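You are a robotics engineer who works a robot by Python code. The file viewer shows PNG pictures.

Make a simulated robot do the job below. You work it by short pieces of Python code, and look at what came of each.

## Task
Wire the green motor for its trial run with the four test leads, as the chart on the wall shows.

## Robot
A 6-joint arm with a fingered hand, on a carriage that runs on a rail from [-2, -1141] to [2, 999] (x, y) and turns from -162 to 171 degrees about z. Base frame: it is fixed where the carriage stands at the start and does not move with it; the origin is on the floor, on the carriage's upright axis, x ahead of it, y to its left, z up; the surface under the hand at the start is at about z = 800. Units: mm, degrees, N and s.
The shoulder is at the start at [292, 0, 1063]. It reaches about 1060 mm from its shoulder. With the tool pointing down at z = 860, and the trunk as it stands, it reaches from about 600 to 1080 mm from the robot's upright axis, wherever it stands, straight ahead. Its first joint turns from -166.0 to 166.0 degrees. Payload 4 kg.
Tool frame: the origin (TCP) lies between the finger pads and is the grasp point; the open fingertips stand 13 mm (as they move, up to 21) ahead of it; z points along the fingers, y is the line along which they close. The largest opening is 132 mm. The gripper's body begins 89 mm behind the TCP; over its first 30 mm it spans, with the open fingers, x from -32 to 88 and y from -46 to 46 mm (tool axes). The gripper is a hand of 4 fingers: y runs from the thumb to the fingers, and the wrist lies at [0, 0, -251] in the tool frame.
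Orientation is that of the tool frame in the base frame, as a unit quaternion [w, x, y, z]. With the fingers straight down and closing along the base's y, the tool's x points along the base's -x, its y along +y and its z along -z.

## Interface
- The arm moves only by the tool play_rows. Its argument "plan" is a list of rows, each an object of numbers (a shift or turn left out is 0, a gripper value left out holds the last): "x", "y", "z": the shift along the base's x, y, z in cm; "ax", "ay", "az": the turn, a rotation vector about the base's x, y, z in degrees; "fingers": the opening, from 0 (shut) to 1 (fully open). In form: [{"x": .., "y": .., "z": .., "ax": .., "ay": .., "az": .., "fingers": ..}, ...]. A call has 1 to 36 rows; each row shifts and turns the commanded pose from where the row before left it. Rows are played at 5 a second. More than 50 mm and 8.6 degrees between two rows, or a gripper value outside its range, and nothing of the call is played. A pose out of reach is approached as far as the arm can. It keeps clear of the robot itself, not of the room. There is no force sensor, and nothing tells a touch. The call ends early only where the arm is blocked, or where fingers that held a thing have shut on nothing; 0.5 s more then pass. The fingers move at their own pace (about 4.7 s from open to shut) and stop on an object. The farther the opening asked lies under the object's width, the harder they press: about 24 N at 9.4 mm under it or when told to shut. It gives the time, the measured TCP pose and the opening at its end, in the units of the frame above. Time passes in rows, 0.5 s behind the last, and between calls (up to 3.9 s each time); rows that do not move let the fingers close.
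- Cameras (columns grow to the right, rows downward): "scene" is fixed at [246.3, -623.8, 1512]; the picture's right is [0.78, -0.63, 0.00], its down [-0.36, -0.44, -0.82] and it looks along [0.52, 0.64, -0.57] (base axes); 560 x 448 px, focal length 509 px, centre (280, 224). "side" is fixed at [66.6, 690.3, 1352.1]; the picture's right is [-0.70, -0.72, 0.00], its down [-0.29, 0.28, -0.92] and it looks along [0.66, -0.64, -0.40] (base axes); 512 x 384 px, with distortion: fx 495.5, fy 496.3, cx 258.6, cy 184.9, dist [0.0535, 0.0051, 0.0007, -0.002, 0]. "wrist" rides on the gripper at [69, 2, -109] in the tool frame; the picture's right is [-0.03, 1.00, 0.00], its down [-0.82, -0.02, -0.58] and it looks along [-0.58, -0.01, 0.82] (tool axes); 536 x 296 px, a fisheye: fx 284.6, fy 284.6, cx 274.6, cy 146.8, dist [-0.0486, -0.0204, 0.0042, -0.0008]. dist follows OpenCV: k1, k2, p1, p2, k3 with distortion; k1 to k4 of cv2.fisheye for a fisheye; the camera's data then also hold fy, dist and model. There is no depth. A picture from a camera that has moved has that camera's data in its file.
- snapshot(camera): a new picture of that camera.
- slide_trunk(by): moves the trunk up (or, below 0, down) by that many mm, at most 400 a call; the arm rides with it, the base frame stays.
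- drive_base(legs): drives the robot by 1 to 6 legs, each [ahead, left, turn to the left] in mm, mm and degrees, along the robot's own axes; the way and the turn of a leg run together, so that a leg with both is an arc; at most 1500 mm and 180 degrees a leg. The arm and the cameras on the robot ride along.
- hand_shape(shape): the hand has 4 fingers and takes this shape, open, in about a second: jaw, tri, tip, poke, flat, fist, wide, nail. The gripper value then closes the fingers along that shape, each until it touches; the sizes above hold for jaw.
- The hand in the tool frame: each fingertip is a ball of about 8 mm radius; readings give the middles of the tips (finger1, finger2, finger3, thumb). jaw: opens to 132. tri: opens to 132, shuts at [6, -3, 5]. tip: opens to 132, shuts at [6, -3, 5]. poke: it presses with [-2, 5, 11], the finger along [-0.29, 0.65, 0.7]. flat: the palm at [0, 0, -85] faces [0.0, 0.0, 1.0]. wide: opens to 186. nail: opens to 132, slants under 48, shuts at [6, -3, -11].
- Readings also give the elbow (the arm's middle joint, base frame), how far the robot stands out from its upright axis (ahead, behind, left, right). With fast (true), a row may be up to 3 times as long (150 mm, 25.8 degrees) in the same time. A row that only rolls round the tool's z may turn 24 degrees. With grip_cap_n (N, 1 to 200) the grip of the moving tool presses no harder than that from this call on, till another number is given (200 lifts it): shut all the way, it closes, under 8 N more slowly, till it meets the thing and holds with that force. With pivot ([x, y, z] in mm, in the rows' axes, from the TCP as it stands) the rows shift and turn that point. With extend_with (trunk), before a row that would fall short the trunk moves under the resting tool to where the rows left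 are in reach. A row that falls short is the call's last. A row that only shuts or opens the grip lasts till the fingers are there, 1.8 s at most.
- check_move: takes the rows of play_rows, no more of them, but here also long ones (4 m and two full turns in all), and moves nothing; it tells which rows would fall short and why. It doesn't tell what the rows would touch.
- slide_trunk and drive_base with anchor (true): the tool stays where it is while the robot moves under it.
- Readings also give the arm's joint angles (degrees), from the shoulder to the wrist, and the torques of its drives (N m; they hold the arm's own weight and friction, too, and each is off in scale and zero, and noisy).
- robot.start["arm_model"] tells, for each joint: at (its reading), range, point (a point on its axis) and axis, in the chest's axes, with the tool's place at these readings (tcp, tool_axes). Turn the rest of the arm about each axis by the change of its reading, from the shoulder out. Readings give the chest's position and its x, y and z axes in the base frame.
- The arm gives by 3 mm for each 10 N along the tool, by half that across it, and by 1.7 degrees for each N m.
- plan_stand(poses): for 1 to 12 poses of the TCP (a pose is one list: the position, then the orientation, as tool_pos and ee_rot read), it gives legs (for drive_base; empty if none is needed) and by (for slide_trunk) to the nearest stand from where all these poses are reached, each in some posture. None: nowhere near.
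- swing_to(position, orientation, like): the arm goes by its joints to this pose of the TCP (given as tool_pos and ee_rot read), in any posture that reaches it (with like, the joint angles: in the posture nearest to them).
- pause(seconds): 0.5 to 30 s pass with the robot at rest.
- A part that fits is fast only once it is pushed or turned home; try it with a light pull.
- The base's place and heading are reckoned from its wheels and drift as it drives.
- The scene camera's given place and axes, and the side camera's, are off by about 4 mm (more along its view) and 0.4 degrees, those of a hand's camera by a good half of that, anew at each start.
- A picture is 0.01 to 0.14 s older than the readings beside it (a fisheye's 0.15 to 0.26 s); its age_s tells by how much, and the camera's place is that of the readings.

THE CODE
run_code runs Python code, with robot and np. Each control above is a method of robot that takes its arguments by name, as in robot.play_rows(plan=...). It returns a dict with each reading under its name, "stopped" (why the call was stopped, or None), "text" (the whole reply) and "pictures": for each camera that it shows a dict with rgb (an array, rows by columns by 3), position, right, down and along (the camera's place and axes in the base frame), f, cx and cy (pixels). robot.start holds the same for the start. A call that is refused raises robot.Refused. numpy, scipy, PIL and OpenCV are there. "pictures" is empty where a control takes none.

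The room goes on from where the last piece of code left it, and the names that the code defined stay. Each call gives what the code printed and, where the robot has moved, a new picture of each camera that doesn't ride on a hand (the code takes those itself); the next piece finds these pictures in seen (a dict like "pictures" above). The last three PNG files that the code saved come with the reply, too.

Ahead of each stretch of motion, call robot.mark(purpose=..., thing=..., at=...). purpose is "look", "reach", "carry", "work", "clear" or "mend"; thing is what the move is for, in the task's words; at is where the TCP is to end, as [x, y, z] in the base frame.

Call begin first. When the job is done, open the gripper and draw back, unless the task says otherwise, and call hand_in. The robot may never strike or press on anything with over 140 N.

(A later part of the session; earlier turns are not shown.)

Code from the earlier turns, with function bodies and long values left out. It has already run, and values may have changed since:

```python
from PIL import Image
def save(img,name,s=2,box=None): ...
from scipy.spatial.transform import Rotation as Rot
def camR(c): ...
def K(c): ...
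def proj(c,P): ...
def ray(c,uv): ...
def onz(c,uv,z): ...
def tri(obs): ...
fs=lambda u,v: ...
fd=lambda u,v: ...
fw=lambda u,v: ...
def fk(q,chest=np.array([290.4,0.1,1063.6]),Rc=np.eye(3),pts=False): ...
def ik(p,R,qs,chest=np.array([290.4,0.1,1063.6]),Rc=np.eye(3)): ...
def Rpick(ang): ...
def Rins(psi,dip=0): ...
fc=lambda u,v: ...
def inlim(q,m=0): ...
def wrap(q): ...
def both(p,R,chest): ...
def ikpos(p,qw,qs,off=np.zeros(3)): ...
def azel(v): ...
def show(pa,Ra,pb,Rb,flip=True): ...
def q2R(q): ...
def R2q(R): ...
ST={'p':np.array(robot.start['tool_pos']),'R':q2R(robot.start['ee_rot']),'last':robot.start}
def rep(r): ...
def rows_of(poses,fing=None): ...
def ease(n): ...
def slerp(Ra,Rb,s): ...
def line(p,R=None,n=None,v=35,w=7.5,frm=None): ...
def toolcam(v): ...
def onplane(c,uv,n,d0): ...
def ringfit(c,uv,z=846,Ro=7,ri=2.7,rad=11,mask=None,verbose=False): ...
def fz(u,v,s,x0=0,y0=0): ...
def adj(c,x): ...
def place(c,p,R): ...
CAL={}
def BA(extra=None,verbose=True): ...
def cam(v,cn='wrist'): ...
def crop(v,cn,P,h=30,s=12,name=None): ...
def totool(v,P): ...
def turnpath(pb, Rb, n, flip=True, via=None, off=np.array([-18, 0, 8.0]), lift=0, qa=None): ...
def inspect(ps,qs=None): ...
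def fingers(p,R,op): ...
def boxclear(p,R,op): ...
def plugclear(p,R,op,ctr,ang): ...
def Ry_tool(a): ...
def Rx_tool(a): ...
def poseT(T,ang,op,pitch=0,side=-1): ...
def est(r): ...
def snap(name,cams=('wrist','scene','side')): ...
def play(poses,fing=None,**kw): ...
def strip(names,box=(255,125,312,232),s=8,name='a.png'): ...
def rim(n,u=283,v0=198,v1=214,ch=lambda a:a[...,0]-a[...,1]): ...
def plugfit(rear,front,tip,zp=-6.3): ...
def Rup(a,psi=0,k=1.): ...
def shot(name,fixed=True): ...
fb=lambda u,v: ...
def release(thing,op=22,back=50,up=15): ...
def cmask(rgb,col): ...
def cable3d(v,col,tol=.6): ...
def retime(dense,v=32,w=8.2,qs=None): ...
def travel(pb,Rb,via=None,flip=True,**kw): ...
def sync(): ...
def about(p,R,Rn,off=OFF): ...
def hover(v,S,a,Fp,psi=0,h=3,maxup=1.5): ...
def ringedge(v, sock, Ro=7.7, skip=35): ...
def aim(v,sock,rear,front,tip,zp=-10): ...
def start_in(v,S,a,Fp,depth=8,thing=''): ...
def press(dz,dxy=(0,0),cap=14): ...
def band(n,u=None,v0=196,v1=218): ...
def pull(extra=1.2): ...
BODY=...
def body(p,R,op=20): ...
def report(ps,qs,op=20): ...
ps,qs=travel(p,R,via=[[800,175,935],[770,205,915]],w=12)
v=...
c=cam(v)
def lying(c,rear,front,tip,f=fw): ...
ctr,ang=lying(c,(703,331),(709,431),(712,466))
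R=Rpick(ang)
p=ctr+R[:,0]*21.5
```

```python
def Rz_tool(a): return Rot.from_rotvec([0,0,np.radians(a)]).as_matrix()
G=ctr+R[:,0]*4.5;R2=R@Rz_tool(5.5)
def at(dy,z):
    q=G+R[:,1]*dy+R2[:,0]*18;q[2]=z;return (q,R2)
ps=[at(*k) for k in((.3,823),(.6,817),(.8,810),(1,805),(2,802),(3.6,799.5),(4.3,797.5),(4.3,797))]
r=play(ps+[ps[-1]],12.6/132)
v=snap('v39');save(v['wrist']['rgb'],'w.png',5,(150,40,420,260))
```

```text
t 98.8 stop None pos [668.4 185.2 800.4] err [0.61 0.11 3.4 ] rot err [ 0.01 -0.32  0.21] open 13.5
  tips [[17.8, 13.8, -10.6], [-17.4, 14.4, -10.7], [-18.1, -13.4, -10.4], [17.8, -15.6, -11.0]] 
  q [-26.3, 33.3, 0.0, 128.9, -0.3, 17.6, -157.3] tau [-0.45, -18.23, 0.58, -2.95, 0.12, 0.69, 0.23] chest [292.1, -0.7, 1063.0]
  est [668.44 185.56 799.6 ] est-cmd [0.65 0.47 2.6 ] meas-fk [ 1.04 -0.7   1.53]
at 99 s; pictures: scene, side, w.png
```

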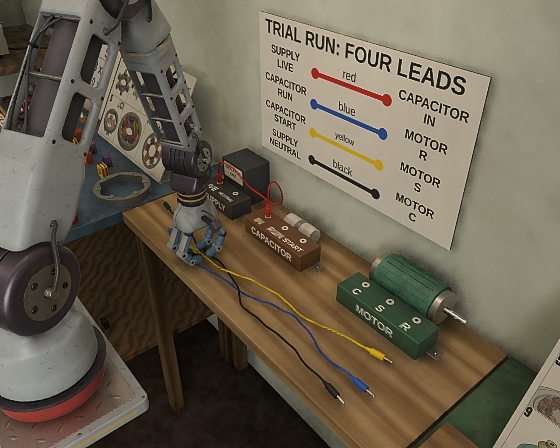

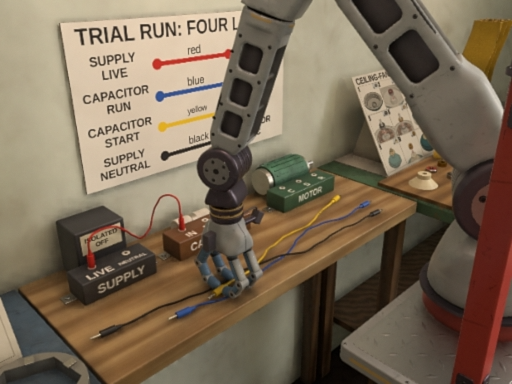

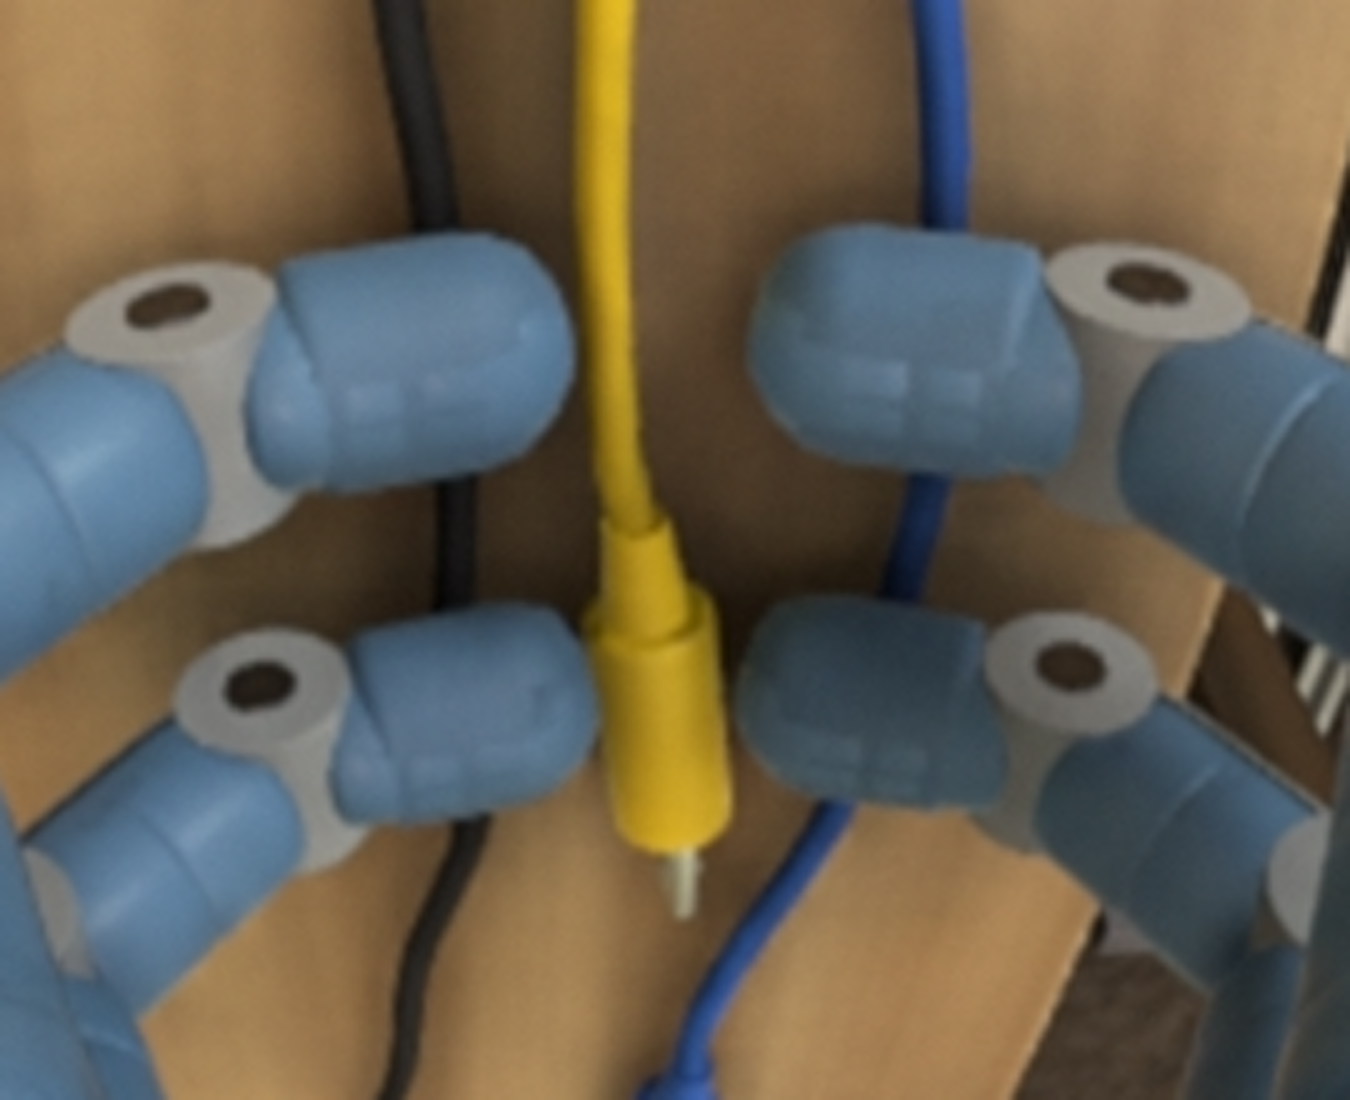

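```python
pn=(ST['p'].copy(),ST['R'])
r=play([pn]*3,0,grip_cap_n=5)
robot.mark(purpose='carry',thing='yellow lead, left plug to CAPACITOR START',at=[853,36,900])
ps=line(ST['p']+[0,0,28],n=5);r=play(ps+[ps[-1]])
v=shot('v40')
```

```text
t 100.9 stop None pos [668.3 185.  800.1] err [ 0.51 -0.09  3.1 ] rot err [-0.07 -0.25  0.21] open 5.3
  tips [[17.7, 1.5, -10.9], [-17.7, 10.1, -10.6], [-18.4, -12.5, -11.8], [18.1, -12.2, -12.2]] 
  q [-26.3, 33.3, 0.0, 128.9, -0.2, 17.6, -157.3] tau [-0.27, -18.86, 0.21, -3.51, 0.29, 0.71, 0.19] chest [292.1, -0.7, 1063.0]
  est [668.36 185.55 799.48] est-cmd [0.57 0.46 2.48] meas-fk [ 1.   -1.02  1.23]
t 102.3 stop None pos [667.  185.1 825.9] err [-0.79  0.01  0.9 ] rot err [ 0.16  0.01 -0.04] open 3.8
  tips [[17.9, 3.6, -10.2], [-17.6, 11.3, -10.9], [-18.4, -12.5, -11.8], [16.7, -12.1, -11.0]] 
  q [-26.2, 29.7, 0.0, 128.9, 0.1, 21.3, -157.7] tau [-0.02, -20.17, 0.75, -6.25, 0.06, -0.08, 0.17] chest [292.2, -0.7, 1063.0]
  est [667.69 185.31 825.62] est-cmd [-0.1   0.22  0.62] meas-fk [-0.05 -0.45  0.67]
side crop origin 185 252 scale 12
scene crop origin 158 208 scale 12
at 102 s; pictures: scene, side, w.png, b.png, a.png
```

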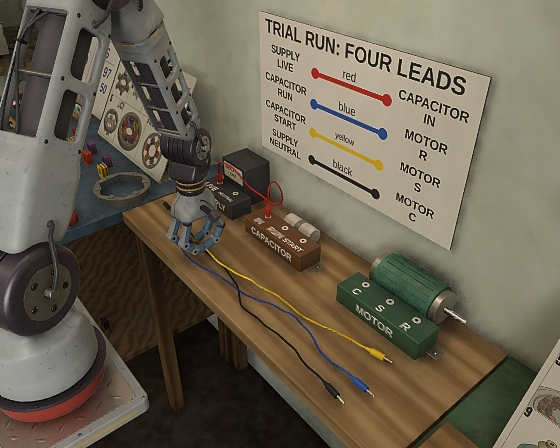

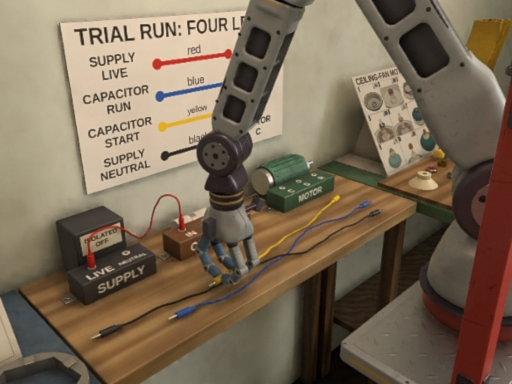

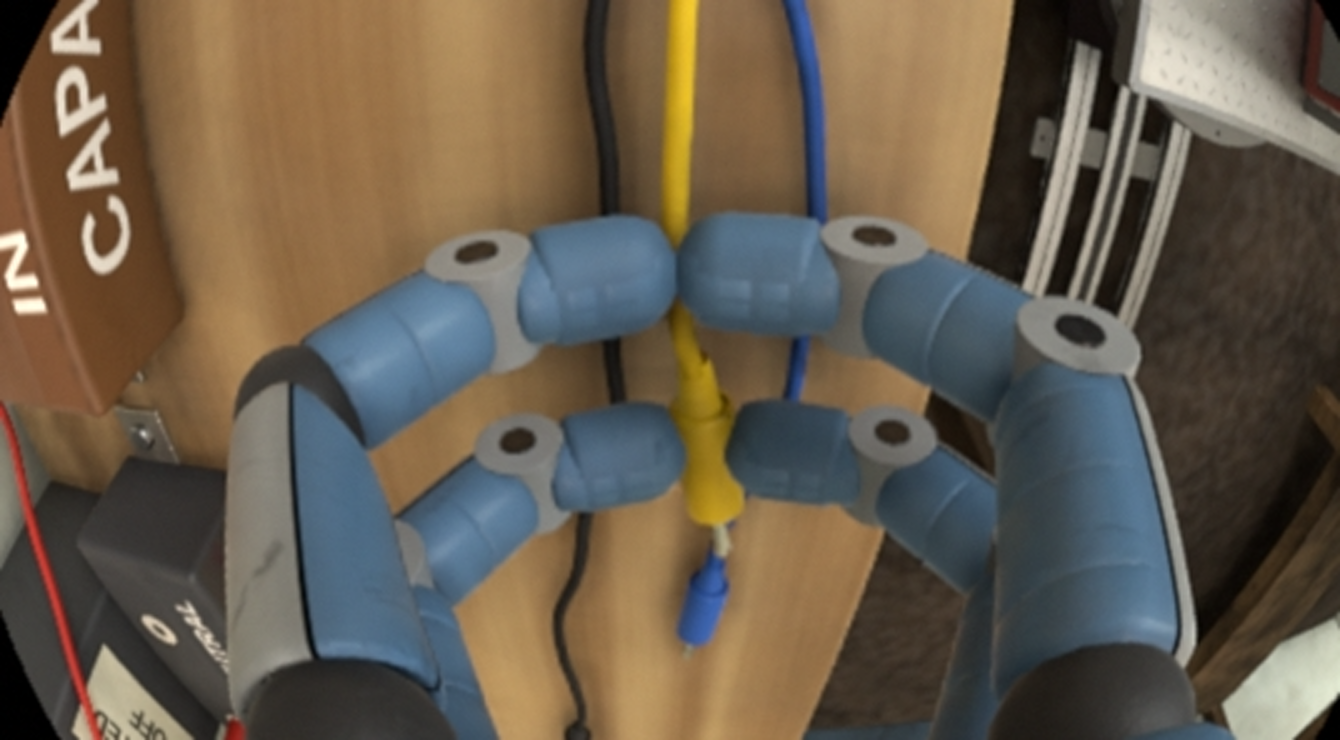

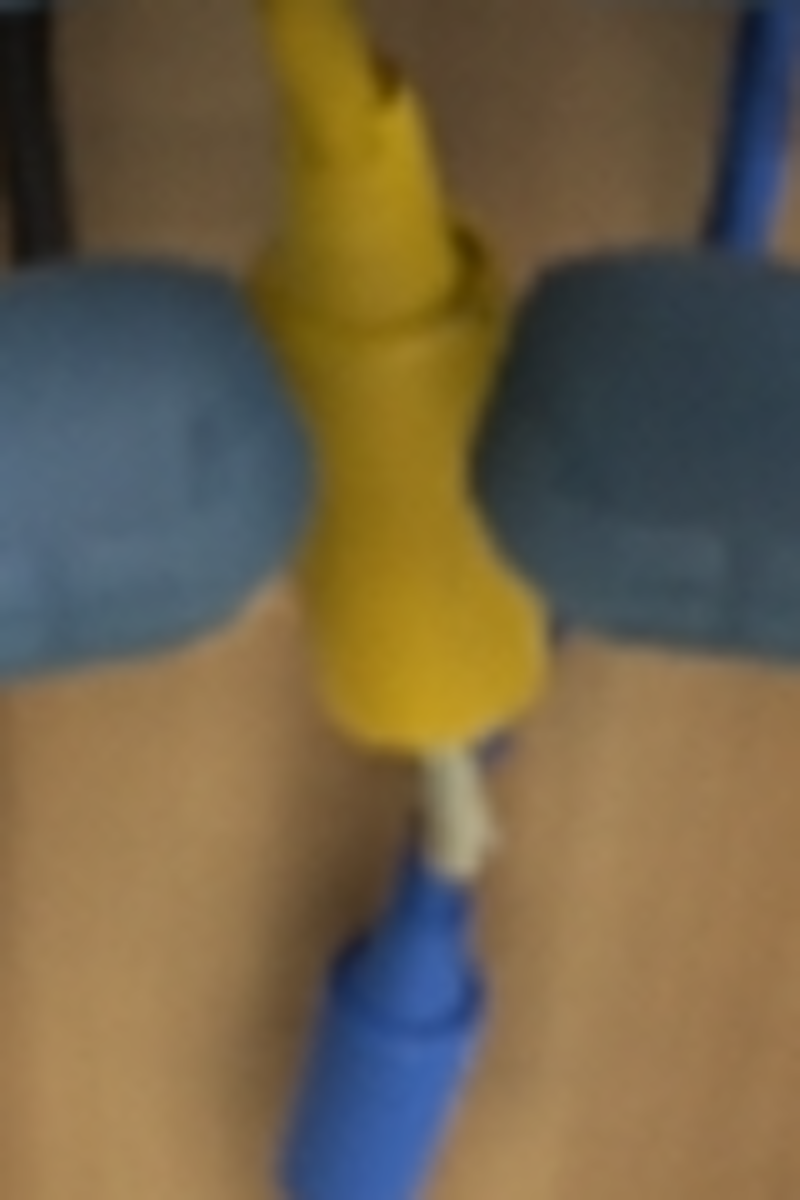

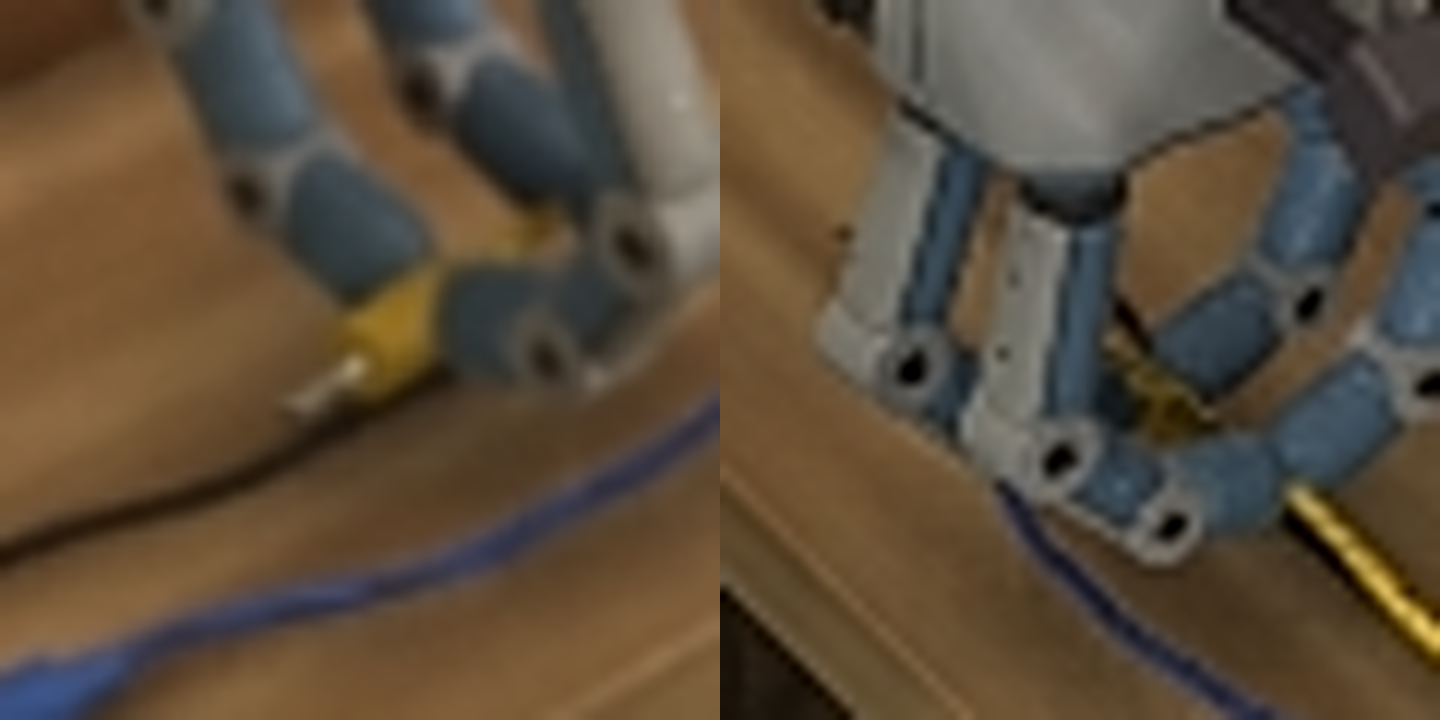

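```python
a,Fp=plugfit(fb(375,335),fb(432,753),fb(463,880),-7.8)
P,e=tri([(cam(v),fb(462,865)),(cam(v,'side'),fz(292,408,12,185,252))]);print(totool(v,P),e)
sync();p0,R=ST['p'].copy(),ST['R'];p1=np.array([668,272,895.]);R1=Rpick(100)
ps=line(p1,R1,n=9);r=play(ps);v=snap('v41',('scene','side'))
P=[745,-170,806];Image.fromarray(np.hstack([crop(v,'side',P),crop(v,'scene',P)])).save('b.png')
```

```text
s,y,pitch,yaw [16.79 -0.3  -0.79  5.74] res [-0.07  0.29  0.22 -0.76 -0.16  0.44] front [-34.7    1.38  -8.03] tip [-51.61   3.08  -8.27]
[-52.23   3.19  -7.31] [ 0.06 -0.05 -0.2  -0.12]
t 105.4 stop None pos [666.8 273.1 896.1] err [-1.2  1.1  1.1] rot err [-0.09  0.07 -0.34] open 3.8
  tips [[17.9, 3.6, -10.2], [-17.6, 11.3, -10.9], [-18.4, -12.5, -11.8], [16.7, -12.1, -11.0]] 
  q [-35.9, 25.0, 0.0, 119.8, 0.0, 35.4, -153.7] tau [-0.09, -20.91, 0.46, -7.62, 0.11, -0.08, 0.2] chest [292.1, -0.7, 1063.0]
  est [667.21 272.5  895.83] est-cmd [-0.79  0.5   0.83] meas-fk [0.42 0.89 0.66]
side crop origin 287 182 scale 12
scene crop origin 305 299 scale 12
at 106 s; pictures: scene, side, b.png
```

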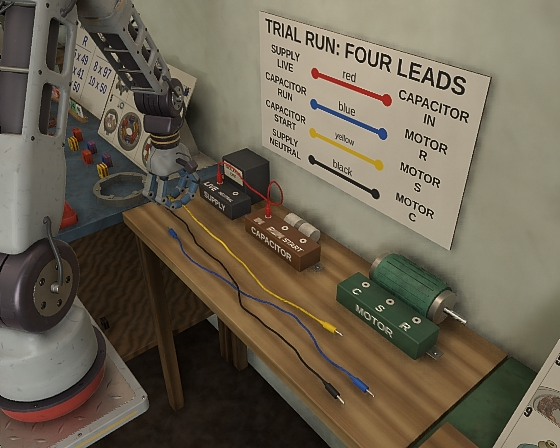

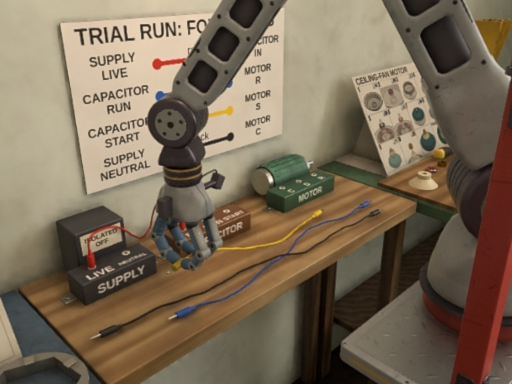

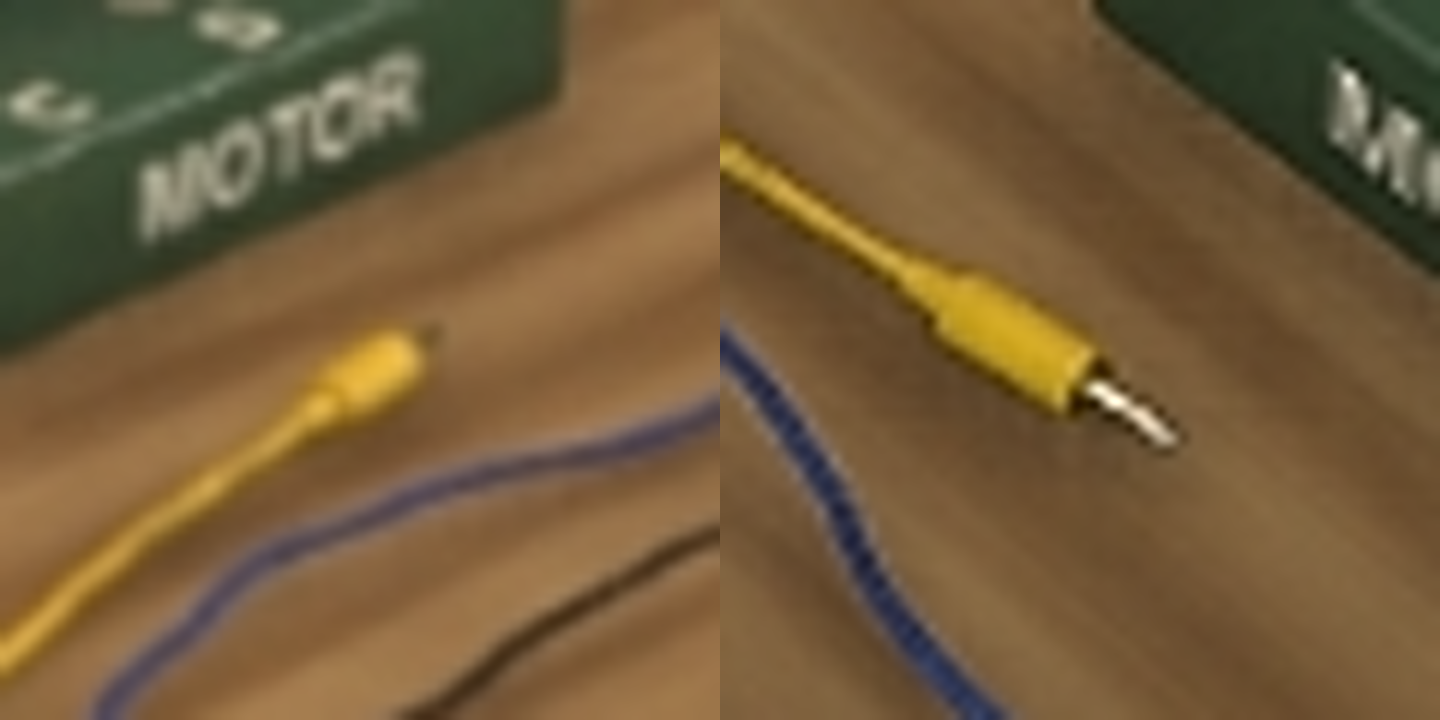

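```python
cs=cam(v,'scene');print([onz(cs,fz(u[0]-720,u[1],12,305,299),807.3) for u in[(1177,441),(1018,343),(905,270)]])
sync()
def preins(name,psi):
    R=Rins(psi);return CAL['pts'][name]+[0,0,18]-R[:,2]*15-R@[-51,0,-8],R
pb,Rb=preins('START',-12)
ps,qs=travel(pb,Rb,via=[[700,250,915],[800,130,925]])
print([(p+R@[-51,0,-8]).round().tolist() for p,R in ps],qs[-1])
if report(ps,qs,6):
    r=play(ps+[ps[-1]]*2);v=shot('v42')
```

```text
[array([ 743.5 , -191.07,  807.3 ]), array([ 738.79, -160.91,  807.3 ]), array([ 735.83, -138.28,  807.3 ])]
[[659.0, 321.0, 904.0], [662.0, 316.0, 903.0], [666.0, 309.0, 902.0], [672.0, 297.0, 900.0], [680.0, 285.0, 897.0], [688.0, 272.0, 895.0], [697.0, 257.0, 893.0], [706.0, 242.0, 891.0], [716.0, 226.0, 889.0], [726.0, 209.0, 887.0], [738.0, 191.0, 886.0], [750.0, 172.0, 884.0], [763.0, 151.0, 883.0], [778.0, 127.0, 881.0], [795.0, 100.0, 878.0], [812.0, 72.0, 874.0], [822.0, 54.0, 869.0], [827.0, 44.0, 866.0], [830.0, 40.0, 864.0]] [ -16.66   52.37    0.    140.68 -150.69  101.42  -83.66]
19 q3max 140.7 lim True every row is in reach
[(898, 731), (899, 735), (901, 740), (903, 747), (904, 754), (905, 760), (906, 765), (907, 770), (907, 774), (907, 779), (907, 785), (906, 792), (904, 800), (899, 808), (890, 817), (881, 827), (873, 834), (868, 837), (865, 838)]
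t 113.9 stop None pos [838.9  37.6 915.3] err [ 1.4  -0.44 -0.11] rot err [-0.    0.    0.14] open 3.7
  tips [[17.9, 3.6, -10.2], [-18.2, 10.4, -11.3], [-18.4, -12.5, -11.8], [16.7, -12.1, -11.0]] 
  q [-16.4, 52.4, 0.0, 140.6, -151.2, 101.5, -83.6] tau [-0.05, -23.69, 0.13, -1.98, 0.19, 1.13, 0.22] chest [292.2, -0.7, 1062.9]
  est [839.38  37.68 915.56] est-cmd [ 1.88 -0.36  0.15] meas-fk [ 0.3  -0.24 -0.23]
side crop origin 198 169 scale 12
scene crop origin 269 199 scale 12
at 114 s; pictures: scene, side, w.png, b.png, a.png
```

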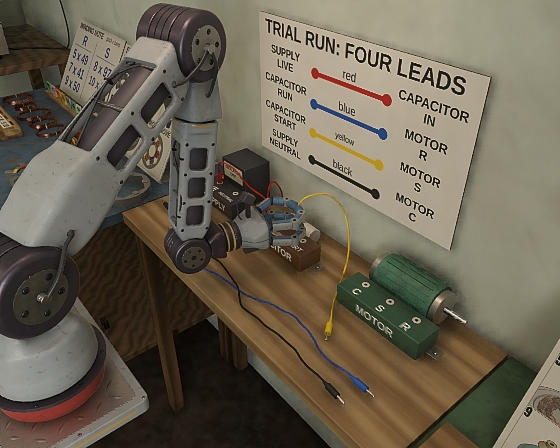

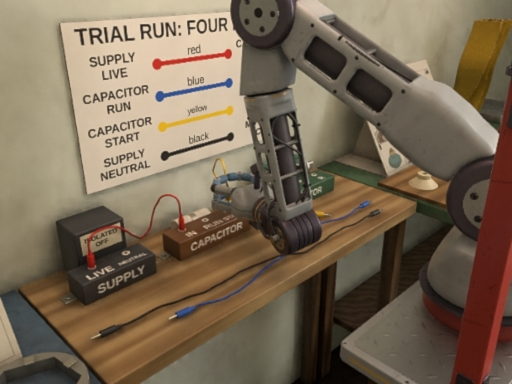

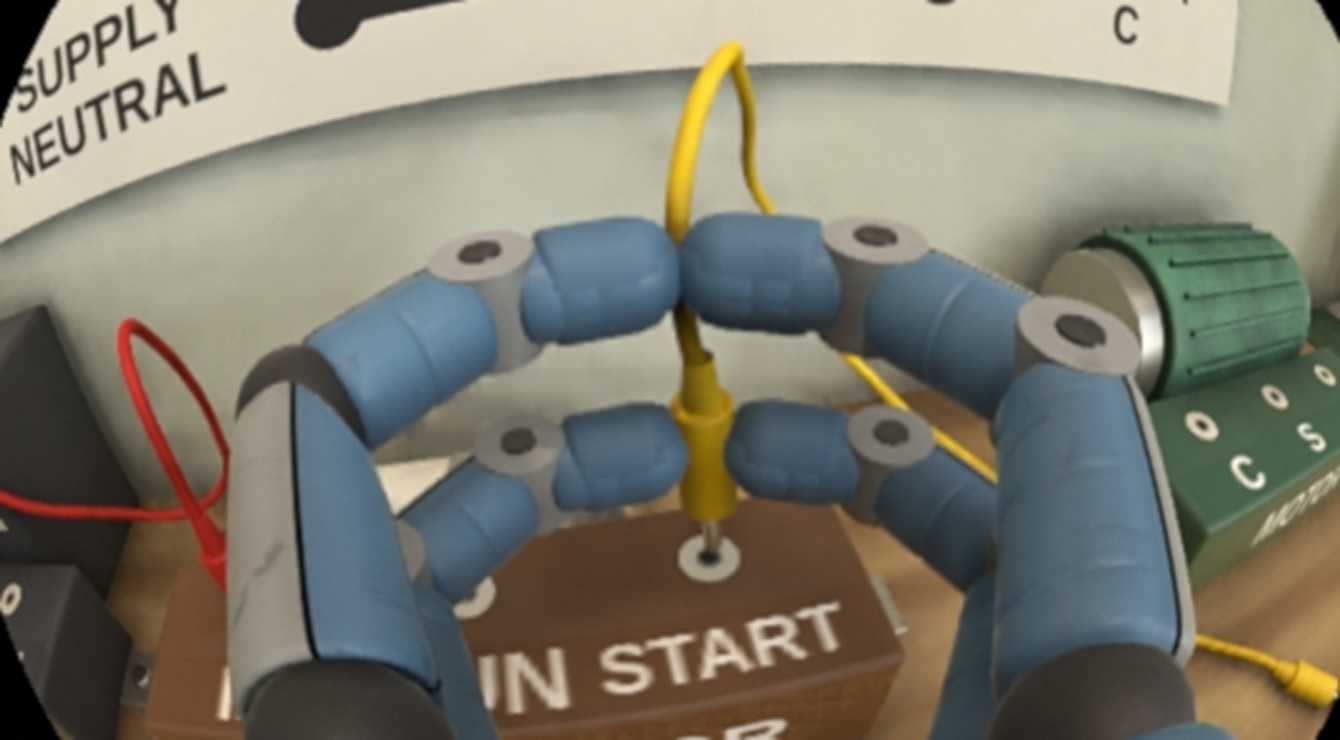

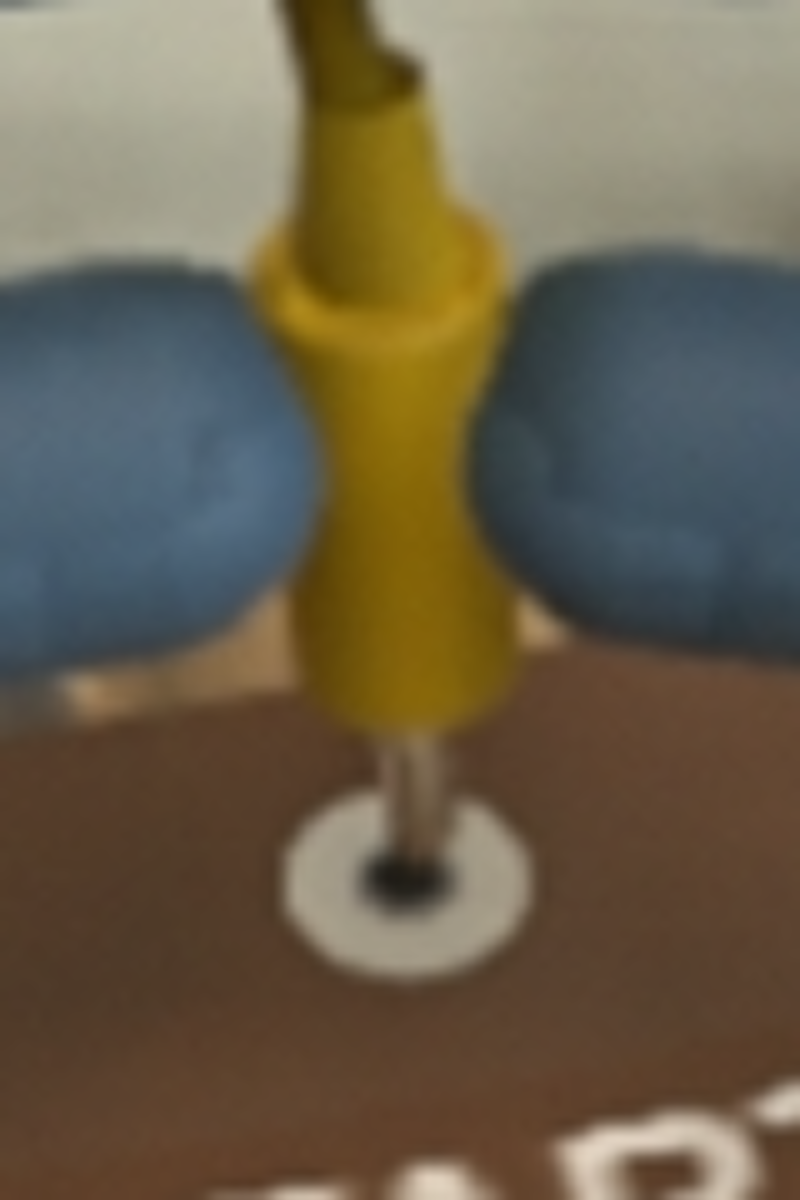

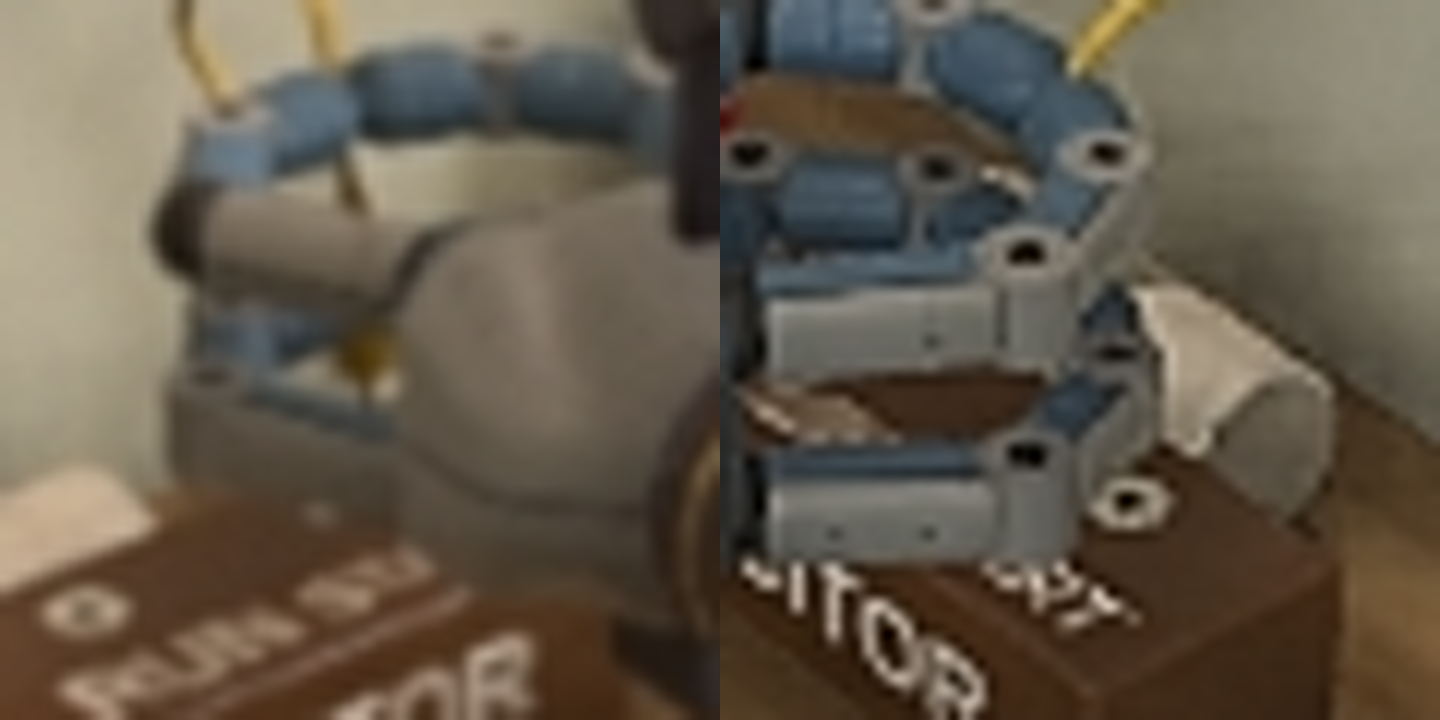

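```python
S,a,Fp=aim(v,(407,882),(383,335),(408,738),(419,866),-8)
r=hover(v,S,a,Fp,psi=-12,h=2);v=shot('v43',False)
```

```text
ring [844.67  36.37   7.67] n 36 sd 0.09 eye [844.44  36.38]
s,y,pitch,yaw [16.11 -0.49  1.07  2.18] res [-0.01  0.1   0.04 -0.26 -0.03  0.15] front [-34.09   0.12  -7.7 ] tip [-51.08   0.77  -7.38]
socket [844.67  36.37 846.4 ] tip [832.05  38.53 864.47] diff [ 12.62  -2.16 -18.07] axis [ 0.66 -2.26]
t 115.4 stop None pos [851.8  34.  897.8] err [-0.73  0.57 -1.53] rot err [-0.11 -0.17 -0.1 ] open 3.7
  tips [[17.9, 3.6, -10.2], [-18.2, 10.4, -11.3], [-18.4, -12.5, -11.8], [16.7, -12.1, -11.0]] 
  q [-15.3, 54.3, 0.0, 138.1, -152.1, 100.1, -82.0] tau [-0.15, -24.71, 0.32, -2.31, 0.12, 1.01, 0.19] chest [292.2, -0.7, 1063.0]
  est [851.83  33.6  898.53] est-cmd [-0.7   0.17 -0.8 ] meas-fk [ 1.05  0.56 -1.01]
at 115 s; pictures: scene, side, w.png, b.png
```

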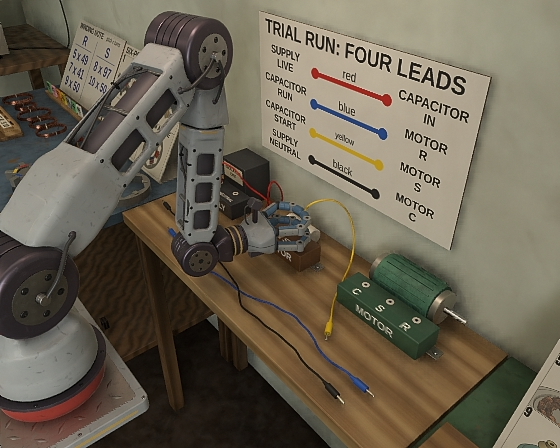

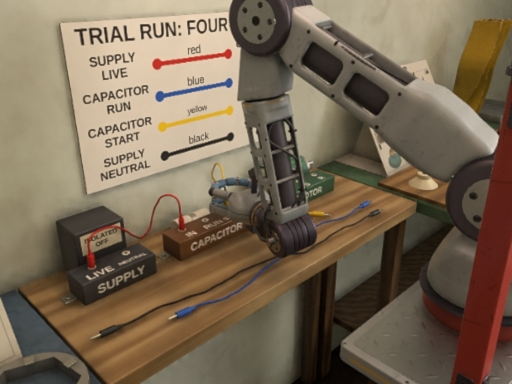

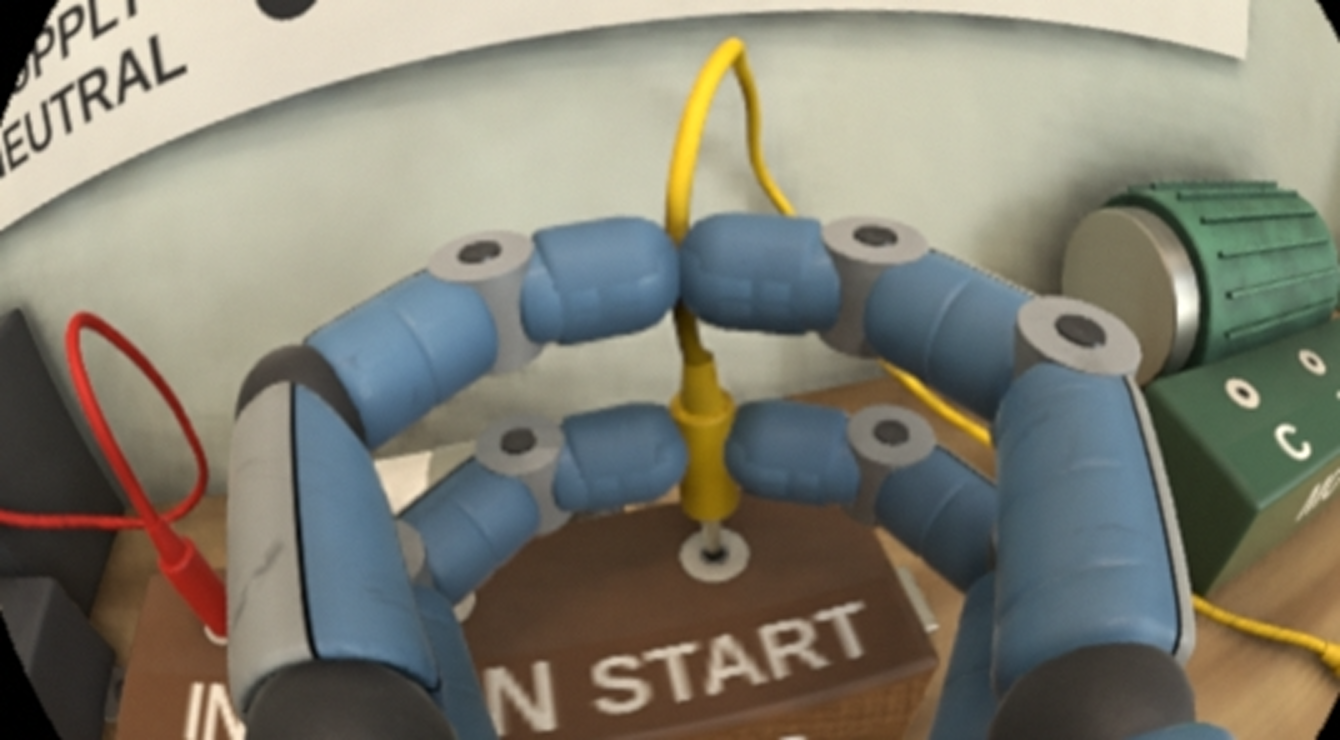

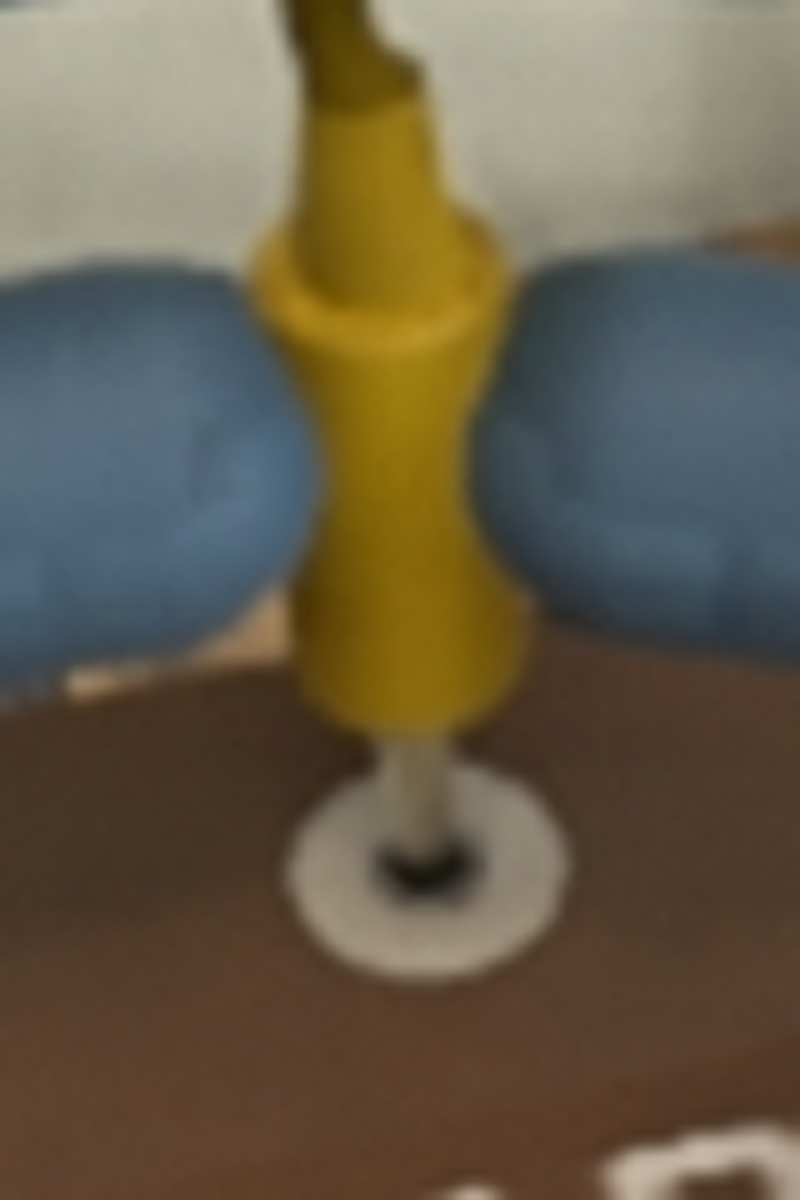

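```python
S,a,Fp=aim(v,(428,869),(384,335),(409,738),(420,866),-8)
ps=start_in(v,S,a,Fp,depth=7,thing='yellow lead, plug into CAPACITOR START');r=play(ps+[ps[-1]]);v=snap('v44');save(v['wrist']['rgb'],'b.png',10,(243,135,323,255))
```

```text
ring [843.92  35.99   7.56] n 37 sd 0.09 eye [843.8   36.04]
s,y,pitch,yaw [16.11 -0.45  1.06  2.2 ] res [-0.01  0.1   0.04 -0.26 -0.03  0.15] front [-34.09   0.17  -7.7 ] tip [-51.08   0.82  -7.39]
socket [843.92  35.99 846.4 ] tip [844.08  36.41 847.58] diff [-0.16 -0.43 -1.18] axis [ 0.18 -0.05]
lean [ 0.1  -0.03 -0.  ]
t 117.0 stop None pos [851.5  33.  891.2] err [-0.26 -0.15  0.85] rot err [ 0.07 -0.03 -0.1 ] open 3.3
  tips [[17.9, 3.6, -10.2], [-18.2, 10.4, -11.3], [-18.4, -12.5, -11.8], [16.7, -12.1, -11.0]] 
  q [-15.2, 55.6, 0.0, 137.6, -152.2, 100.7, -81.7] tau [-0.14, -23.06, 0.56, -2.02, 0.29, 0.64, 0.2] chest [292.1, -0.7, 1063.0]
  est [851.56  32.94 890.89] est-cmd [-0.2  -0.21  0.54] meas-fk [1.   0.   0.71]
at 117 s; pictures: scene, side, b.png
```

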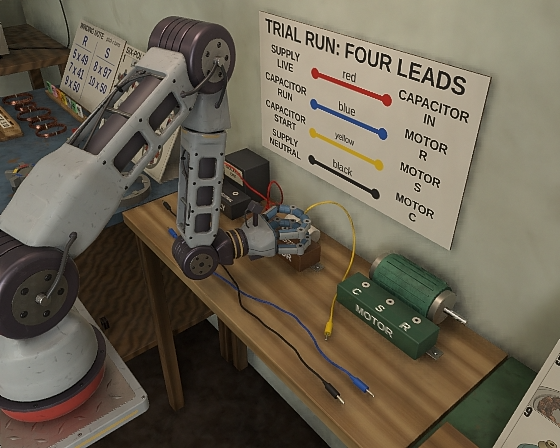

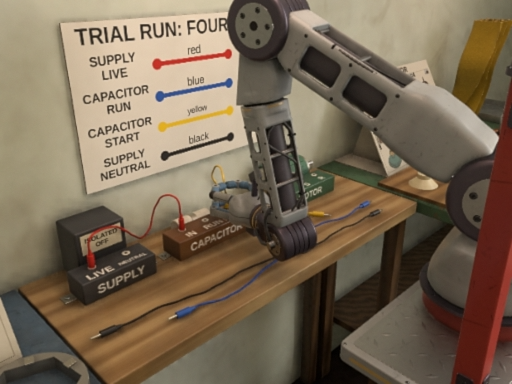

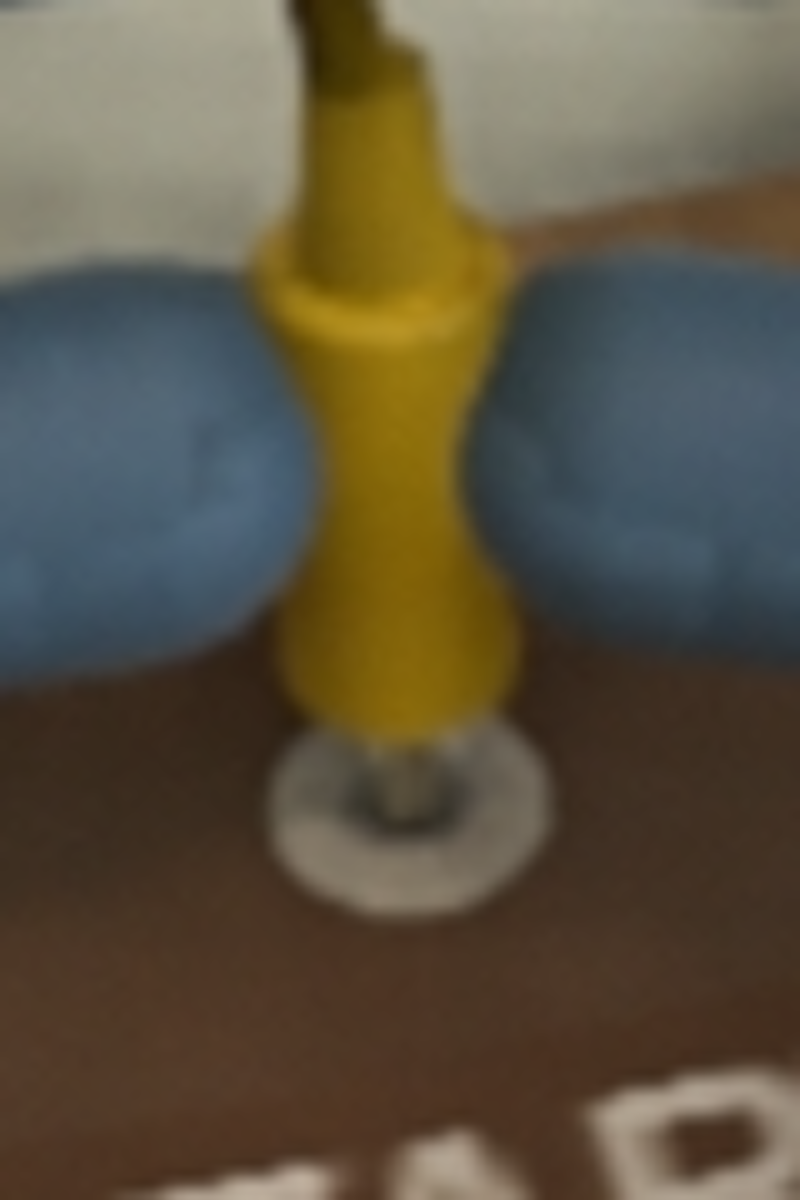

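```python
def force(r):
    q=np.array(r['joint angles']);p,R,P=fk(q,pts=True);q2=q.copy();q2[5]+=.1;dz=(fk(q2)[0]-p)[2]/np.radians(.1)/1000
    return round(4.95-r['joint torques'][5]/dz,1)   # + : pressing down
def home(dz,n,u=283,dxy=(0,0)):
    r=press(dz,dxy);snap(n+'a',('wrist',));f=force(r);b=band(n+'a',u,v1=222);print('press N',f,'band',b)
    if b[0]<3.9 and f>11:
        p0,R=ST['p'].copy(),ST['R'];d=(f+3)/2.6
        r=play([(p0+[0,0,d*s],R) for s in(.4,.8,1,1,1)]);snap(n+'b',('wrist',));print('pull N',force(r),'band',band(n+'b',u,v1=222));strip([n+'a',n+'b'])
    else: strip([n+'a'])
print(force(ST['last']))
home(15.6,'v45')
```

```text
2.4
t 119.0 stop None pos [851.5  32.8 879.3] err [-0.26 -0.35  4.55] rot err [ 0.19 -0.37 -0.11] open 0.9
  tips [[17.5, 1.8, -10.3], [-18.2, 10.4, -11.3], [-17.7, -11.0, -11.3], [18.6, -10.8, -9.8]] 
  q [-15.2, 57.7, 0.0, 136.6, -152.0, 101.9, -81.1] tau [0.05, -15.38, 0.45, 0.44, -0.39, -2.86, 0.2] chest [290.5, -0.4, 1063.5]
  est [851.6   32.7  879.06] est-cmd [-0.15 -0.45  4.31] meas-fk [0.93 0.07 0.59]
press N 16.4 band (np.float64(3.62), np.float64(209.44))
t 120.1 stop None pos [851.3  32.8 880.2] err [-0.46 -0.35 -2.01] rot err [-0.09 -0.01 -0.1 ] open 0.8
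  tips [[18.5, 3.2, -10.0], [-17.7, 9.7, -10.1], [-17.7, -11.0, -11.3], [18.6, -10.8, -9.8]] 
  q [-15.3, 57.2, 0.0, 136.9, -152.0, 101.6, -81.3] tau [-0.06, -27.76, 0.57, -3.25, 0.35, 2.41, 0.28] chest [291.6, -0.5, 1063.5]
  est [851.24  33.14 880.98] est-cmd [-0.52 -0.01 -1.23] meas-fk [ 1.2  -0.66 -1.1 ]
pull N -4.7 band (np.float64(3.5), np.float64(210.22))
at 120 s; pictures: scene, side, a.png
```

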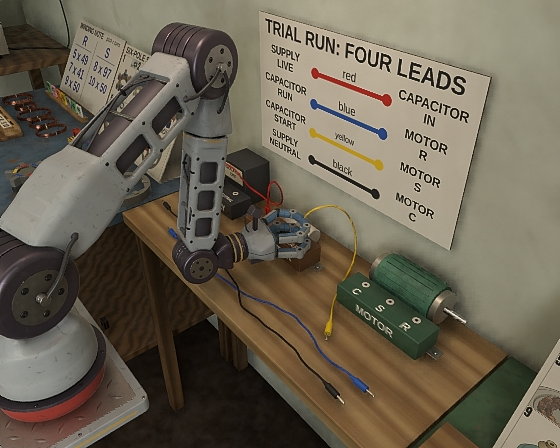

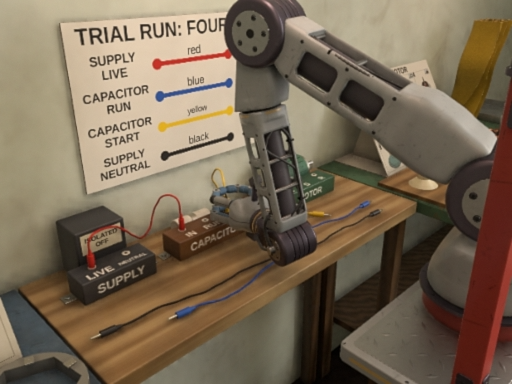

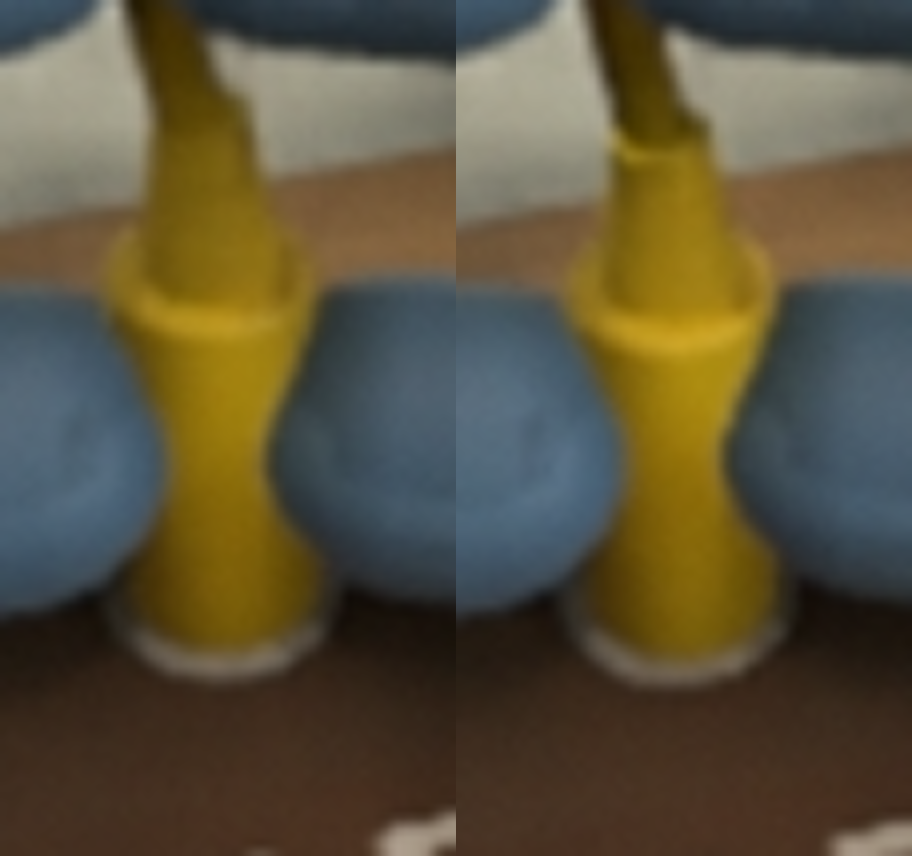

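```python
r=release('yellow lead, plug in CAPACITOR START',back=40);v=snap('v46');save(v['wrist']['rgb'],'w.png',2.5)
P=[745,-150,806];Image.fromarray(np.hstack([crop(v,'side',P,45,8),crop(v,'scene',P,45,8)])).save('b.png')
```

```text
t 122.6 stop None pos [812.3  41.8 895.8] err [-0.33  0.35 -0.41] rot err [-0.01 -0.02 -0.02] open 21.1
  tips [[17.3, 19.1, -11.2], [-18.3, 18.6, -11.8], [-18.0, -19.1, -10.4], [18.6, -19.0, -11.0]] 
  q [-18.8, 55.7, 0.0, 143.0, -147.9, 105.0, -78.0] tau [-0.09, -23.14, 0.34, -1.56, 0.27, 1.08, 0.25] chest [291.4, -0.5, 1063.7]
  est [812.18  41.33 896.15] est-cmd [-0.44 -0.12 -0.07] meas-fk [ 1.29  0.68 -0.38]
side crop origin 267 169 scale 8
scene crop origin 283 278 scale 8
at 123 s; pictures: scene, side, w.png, b.png
```

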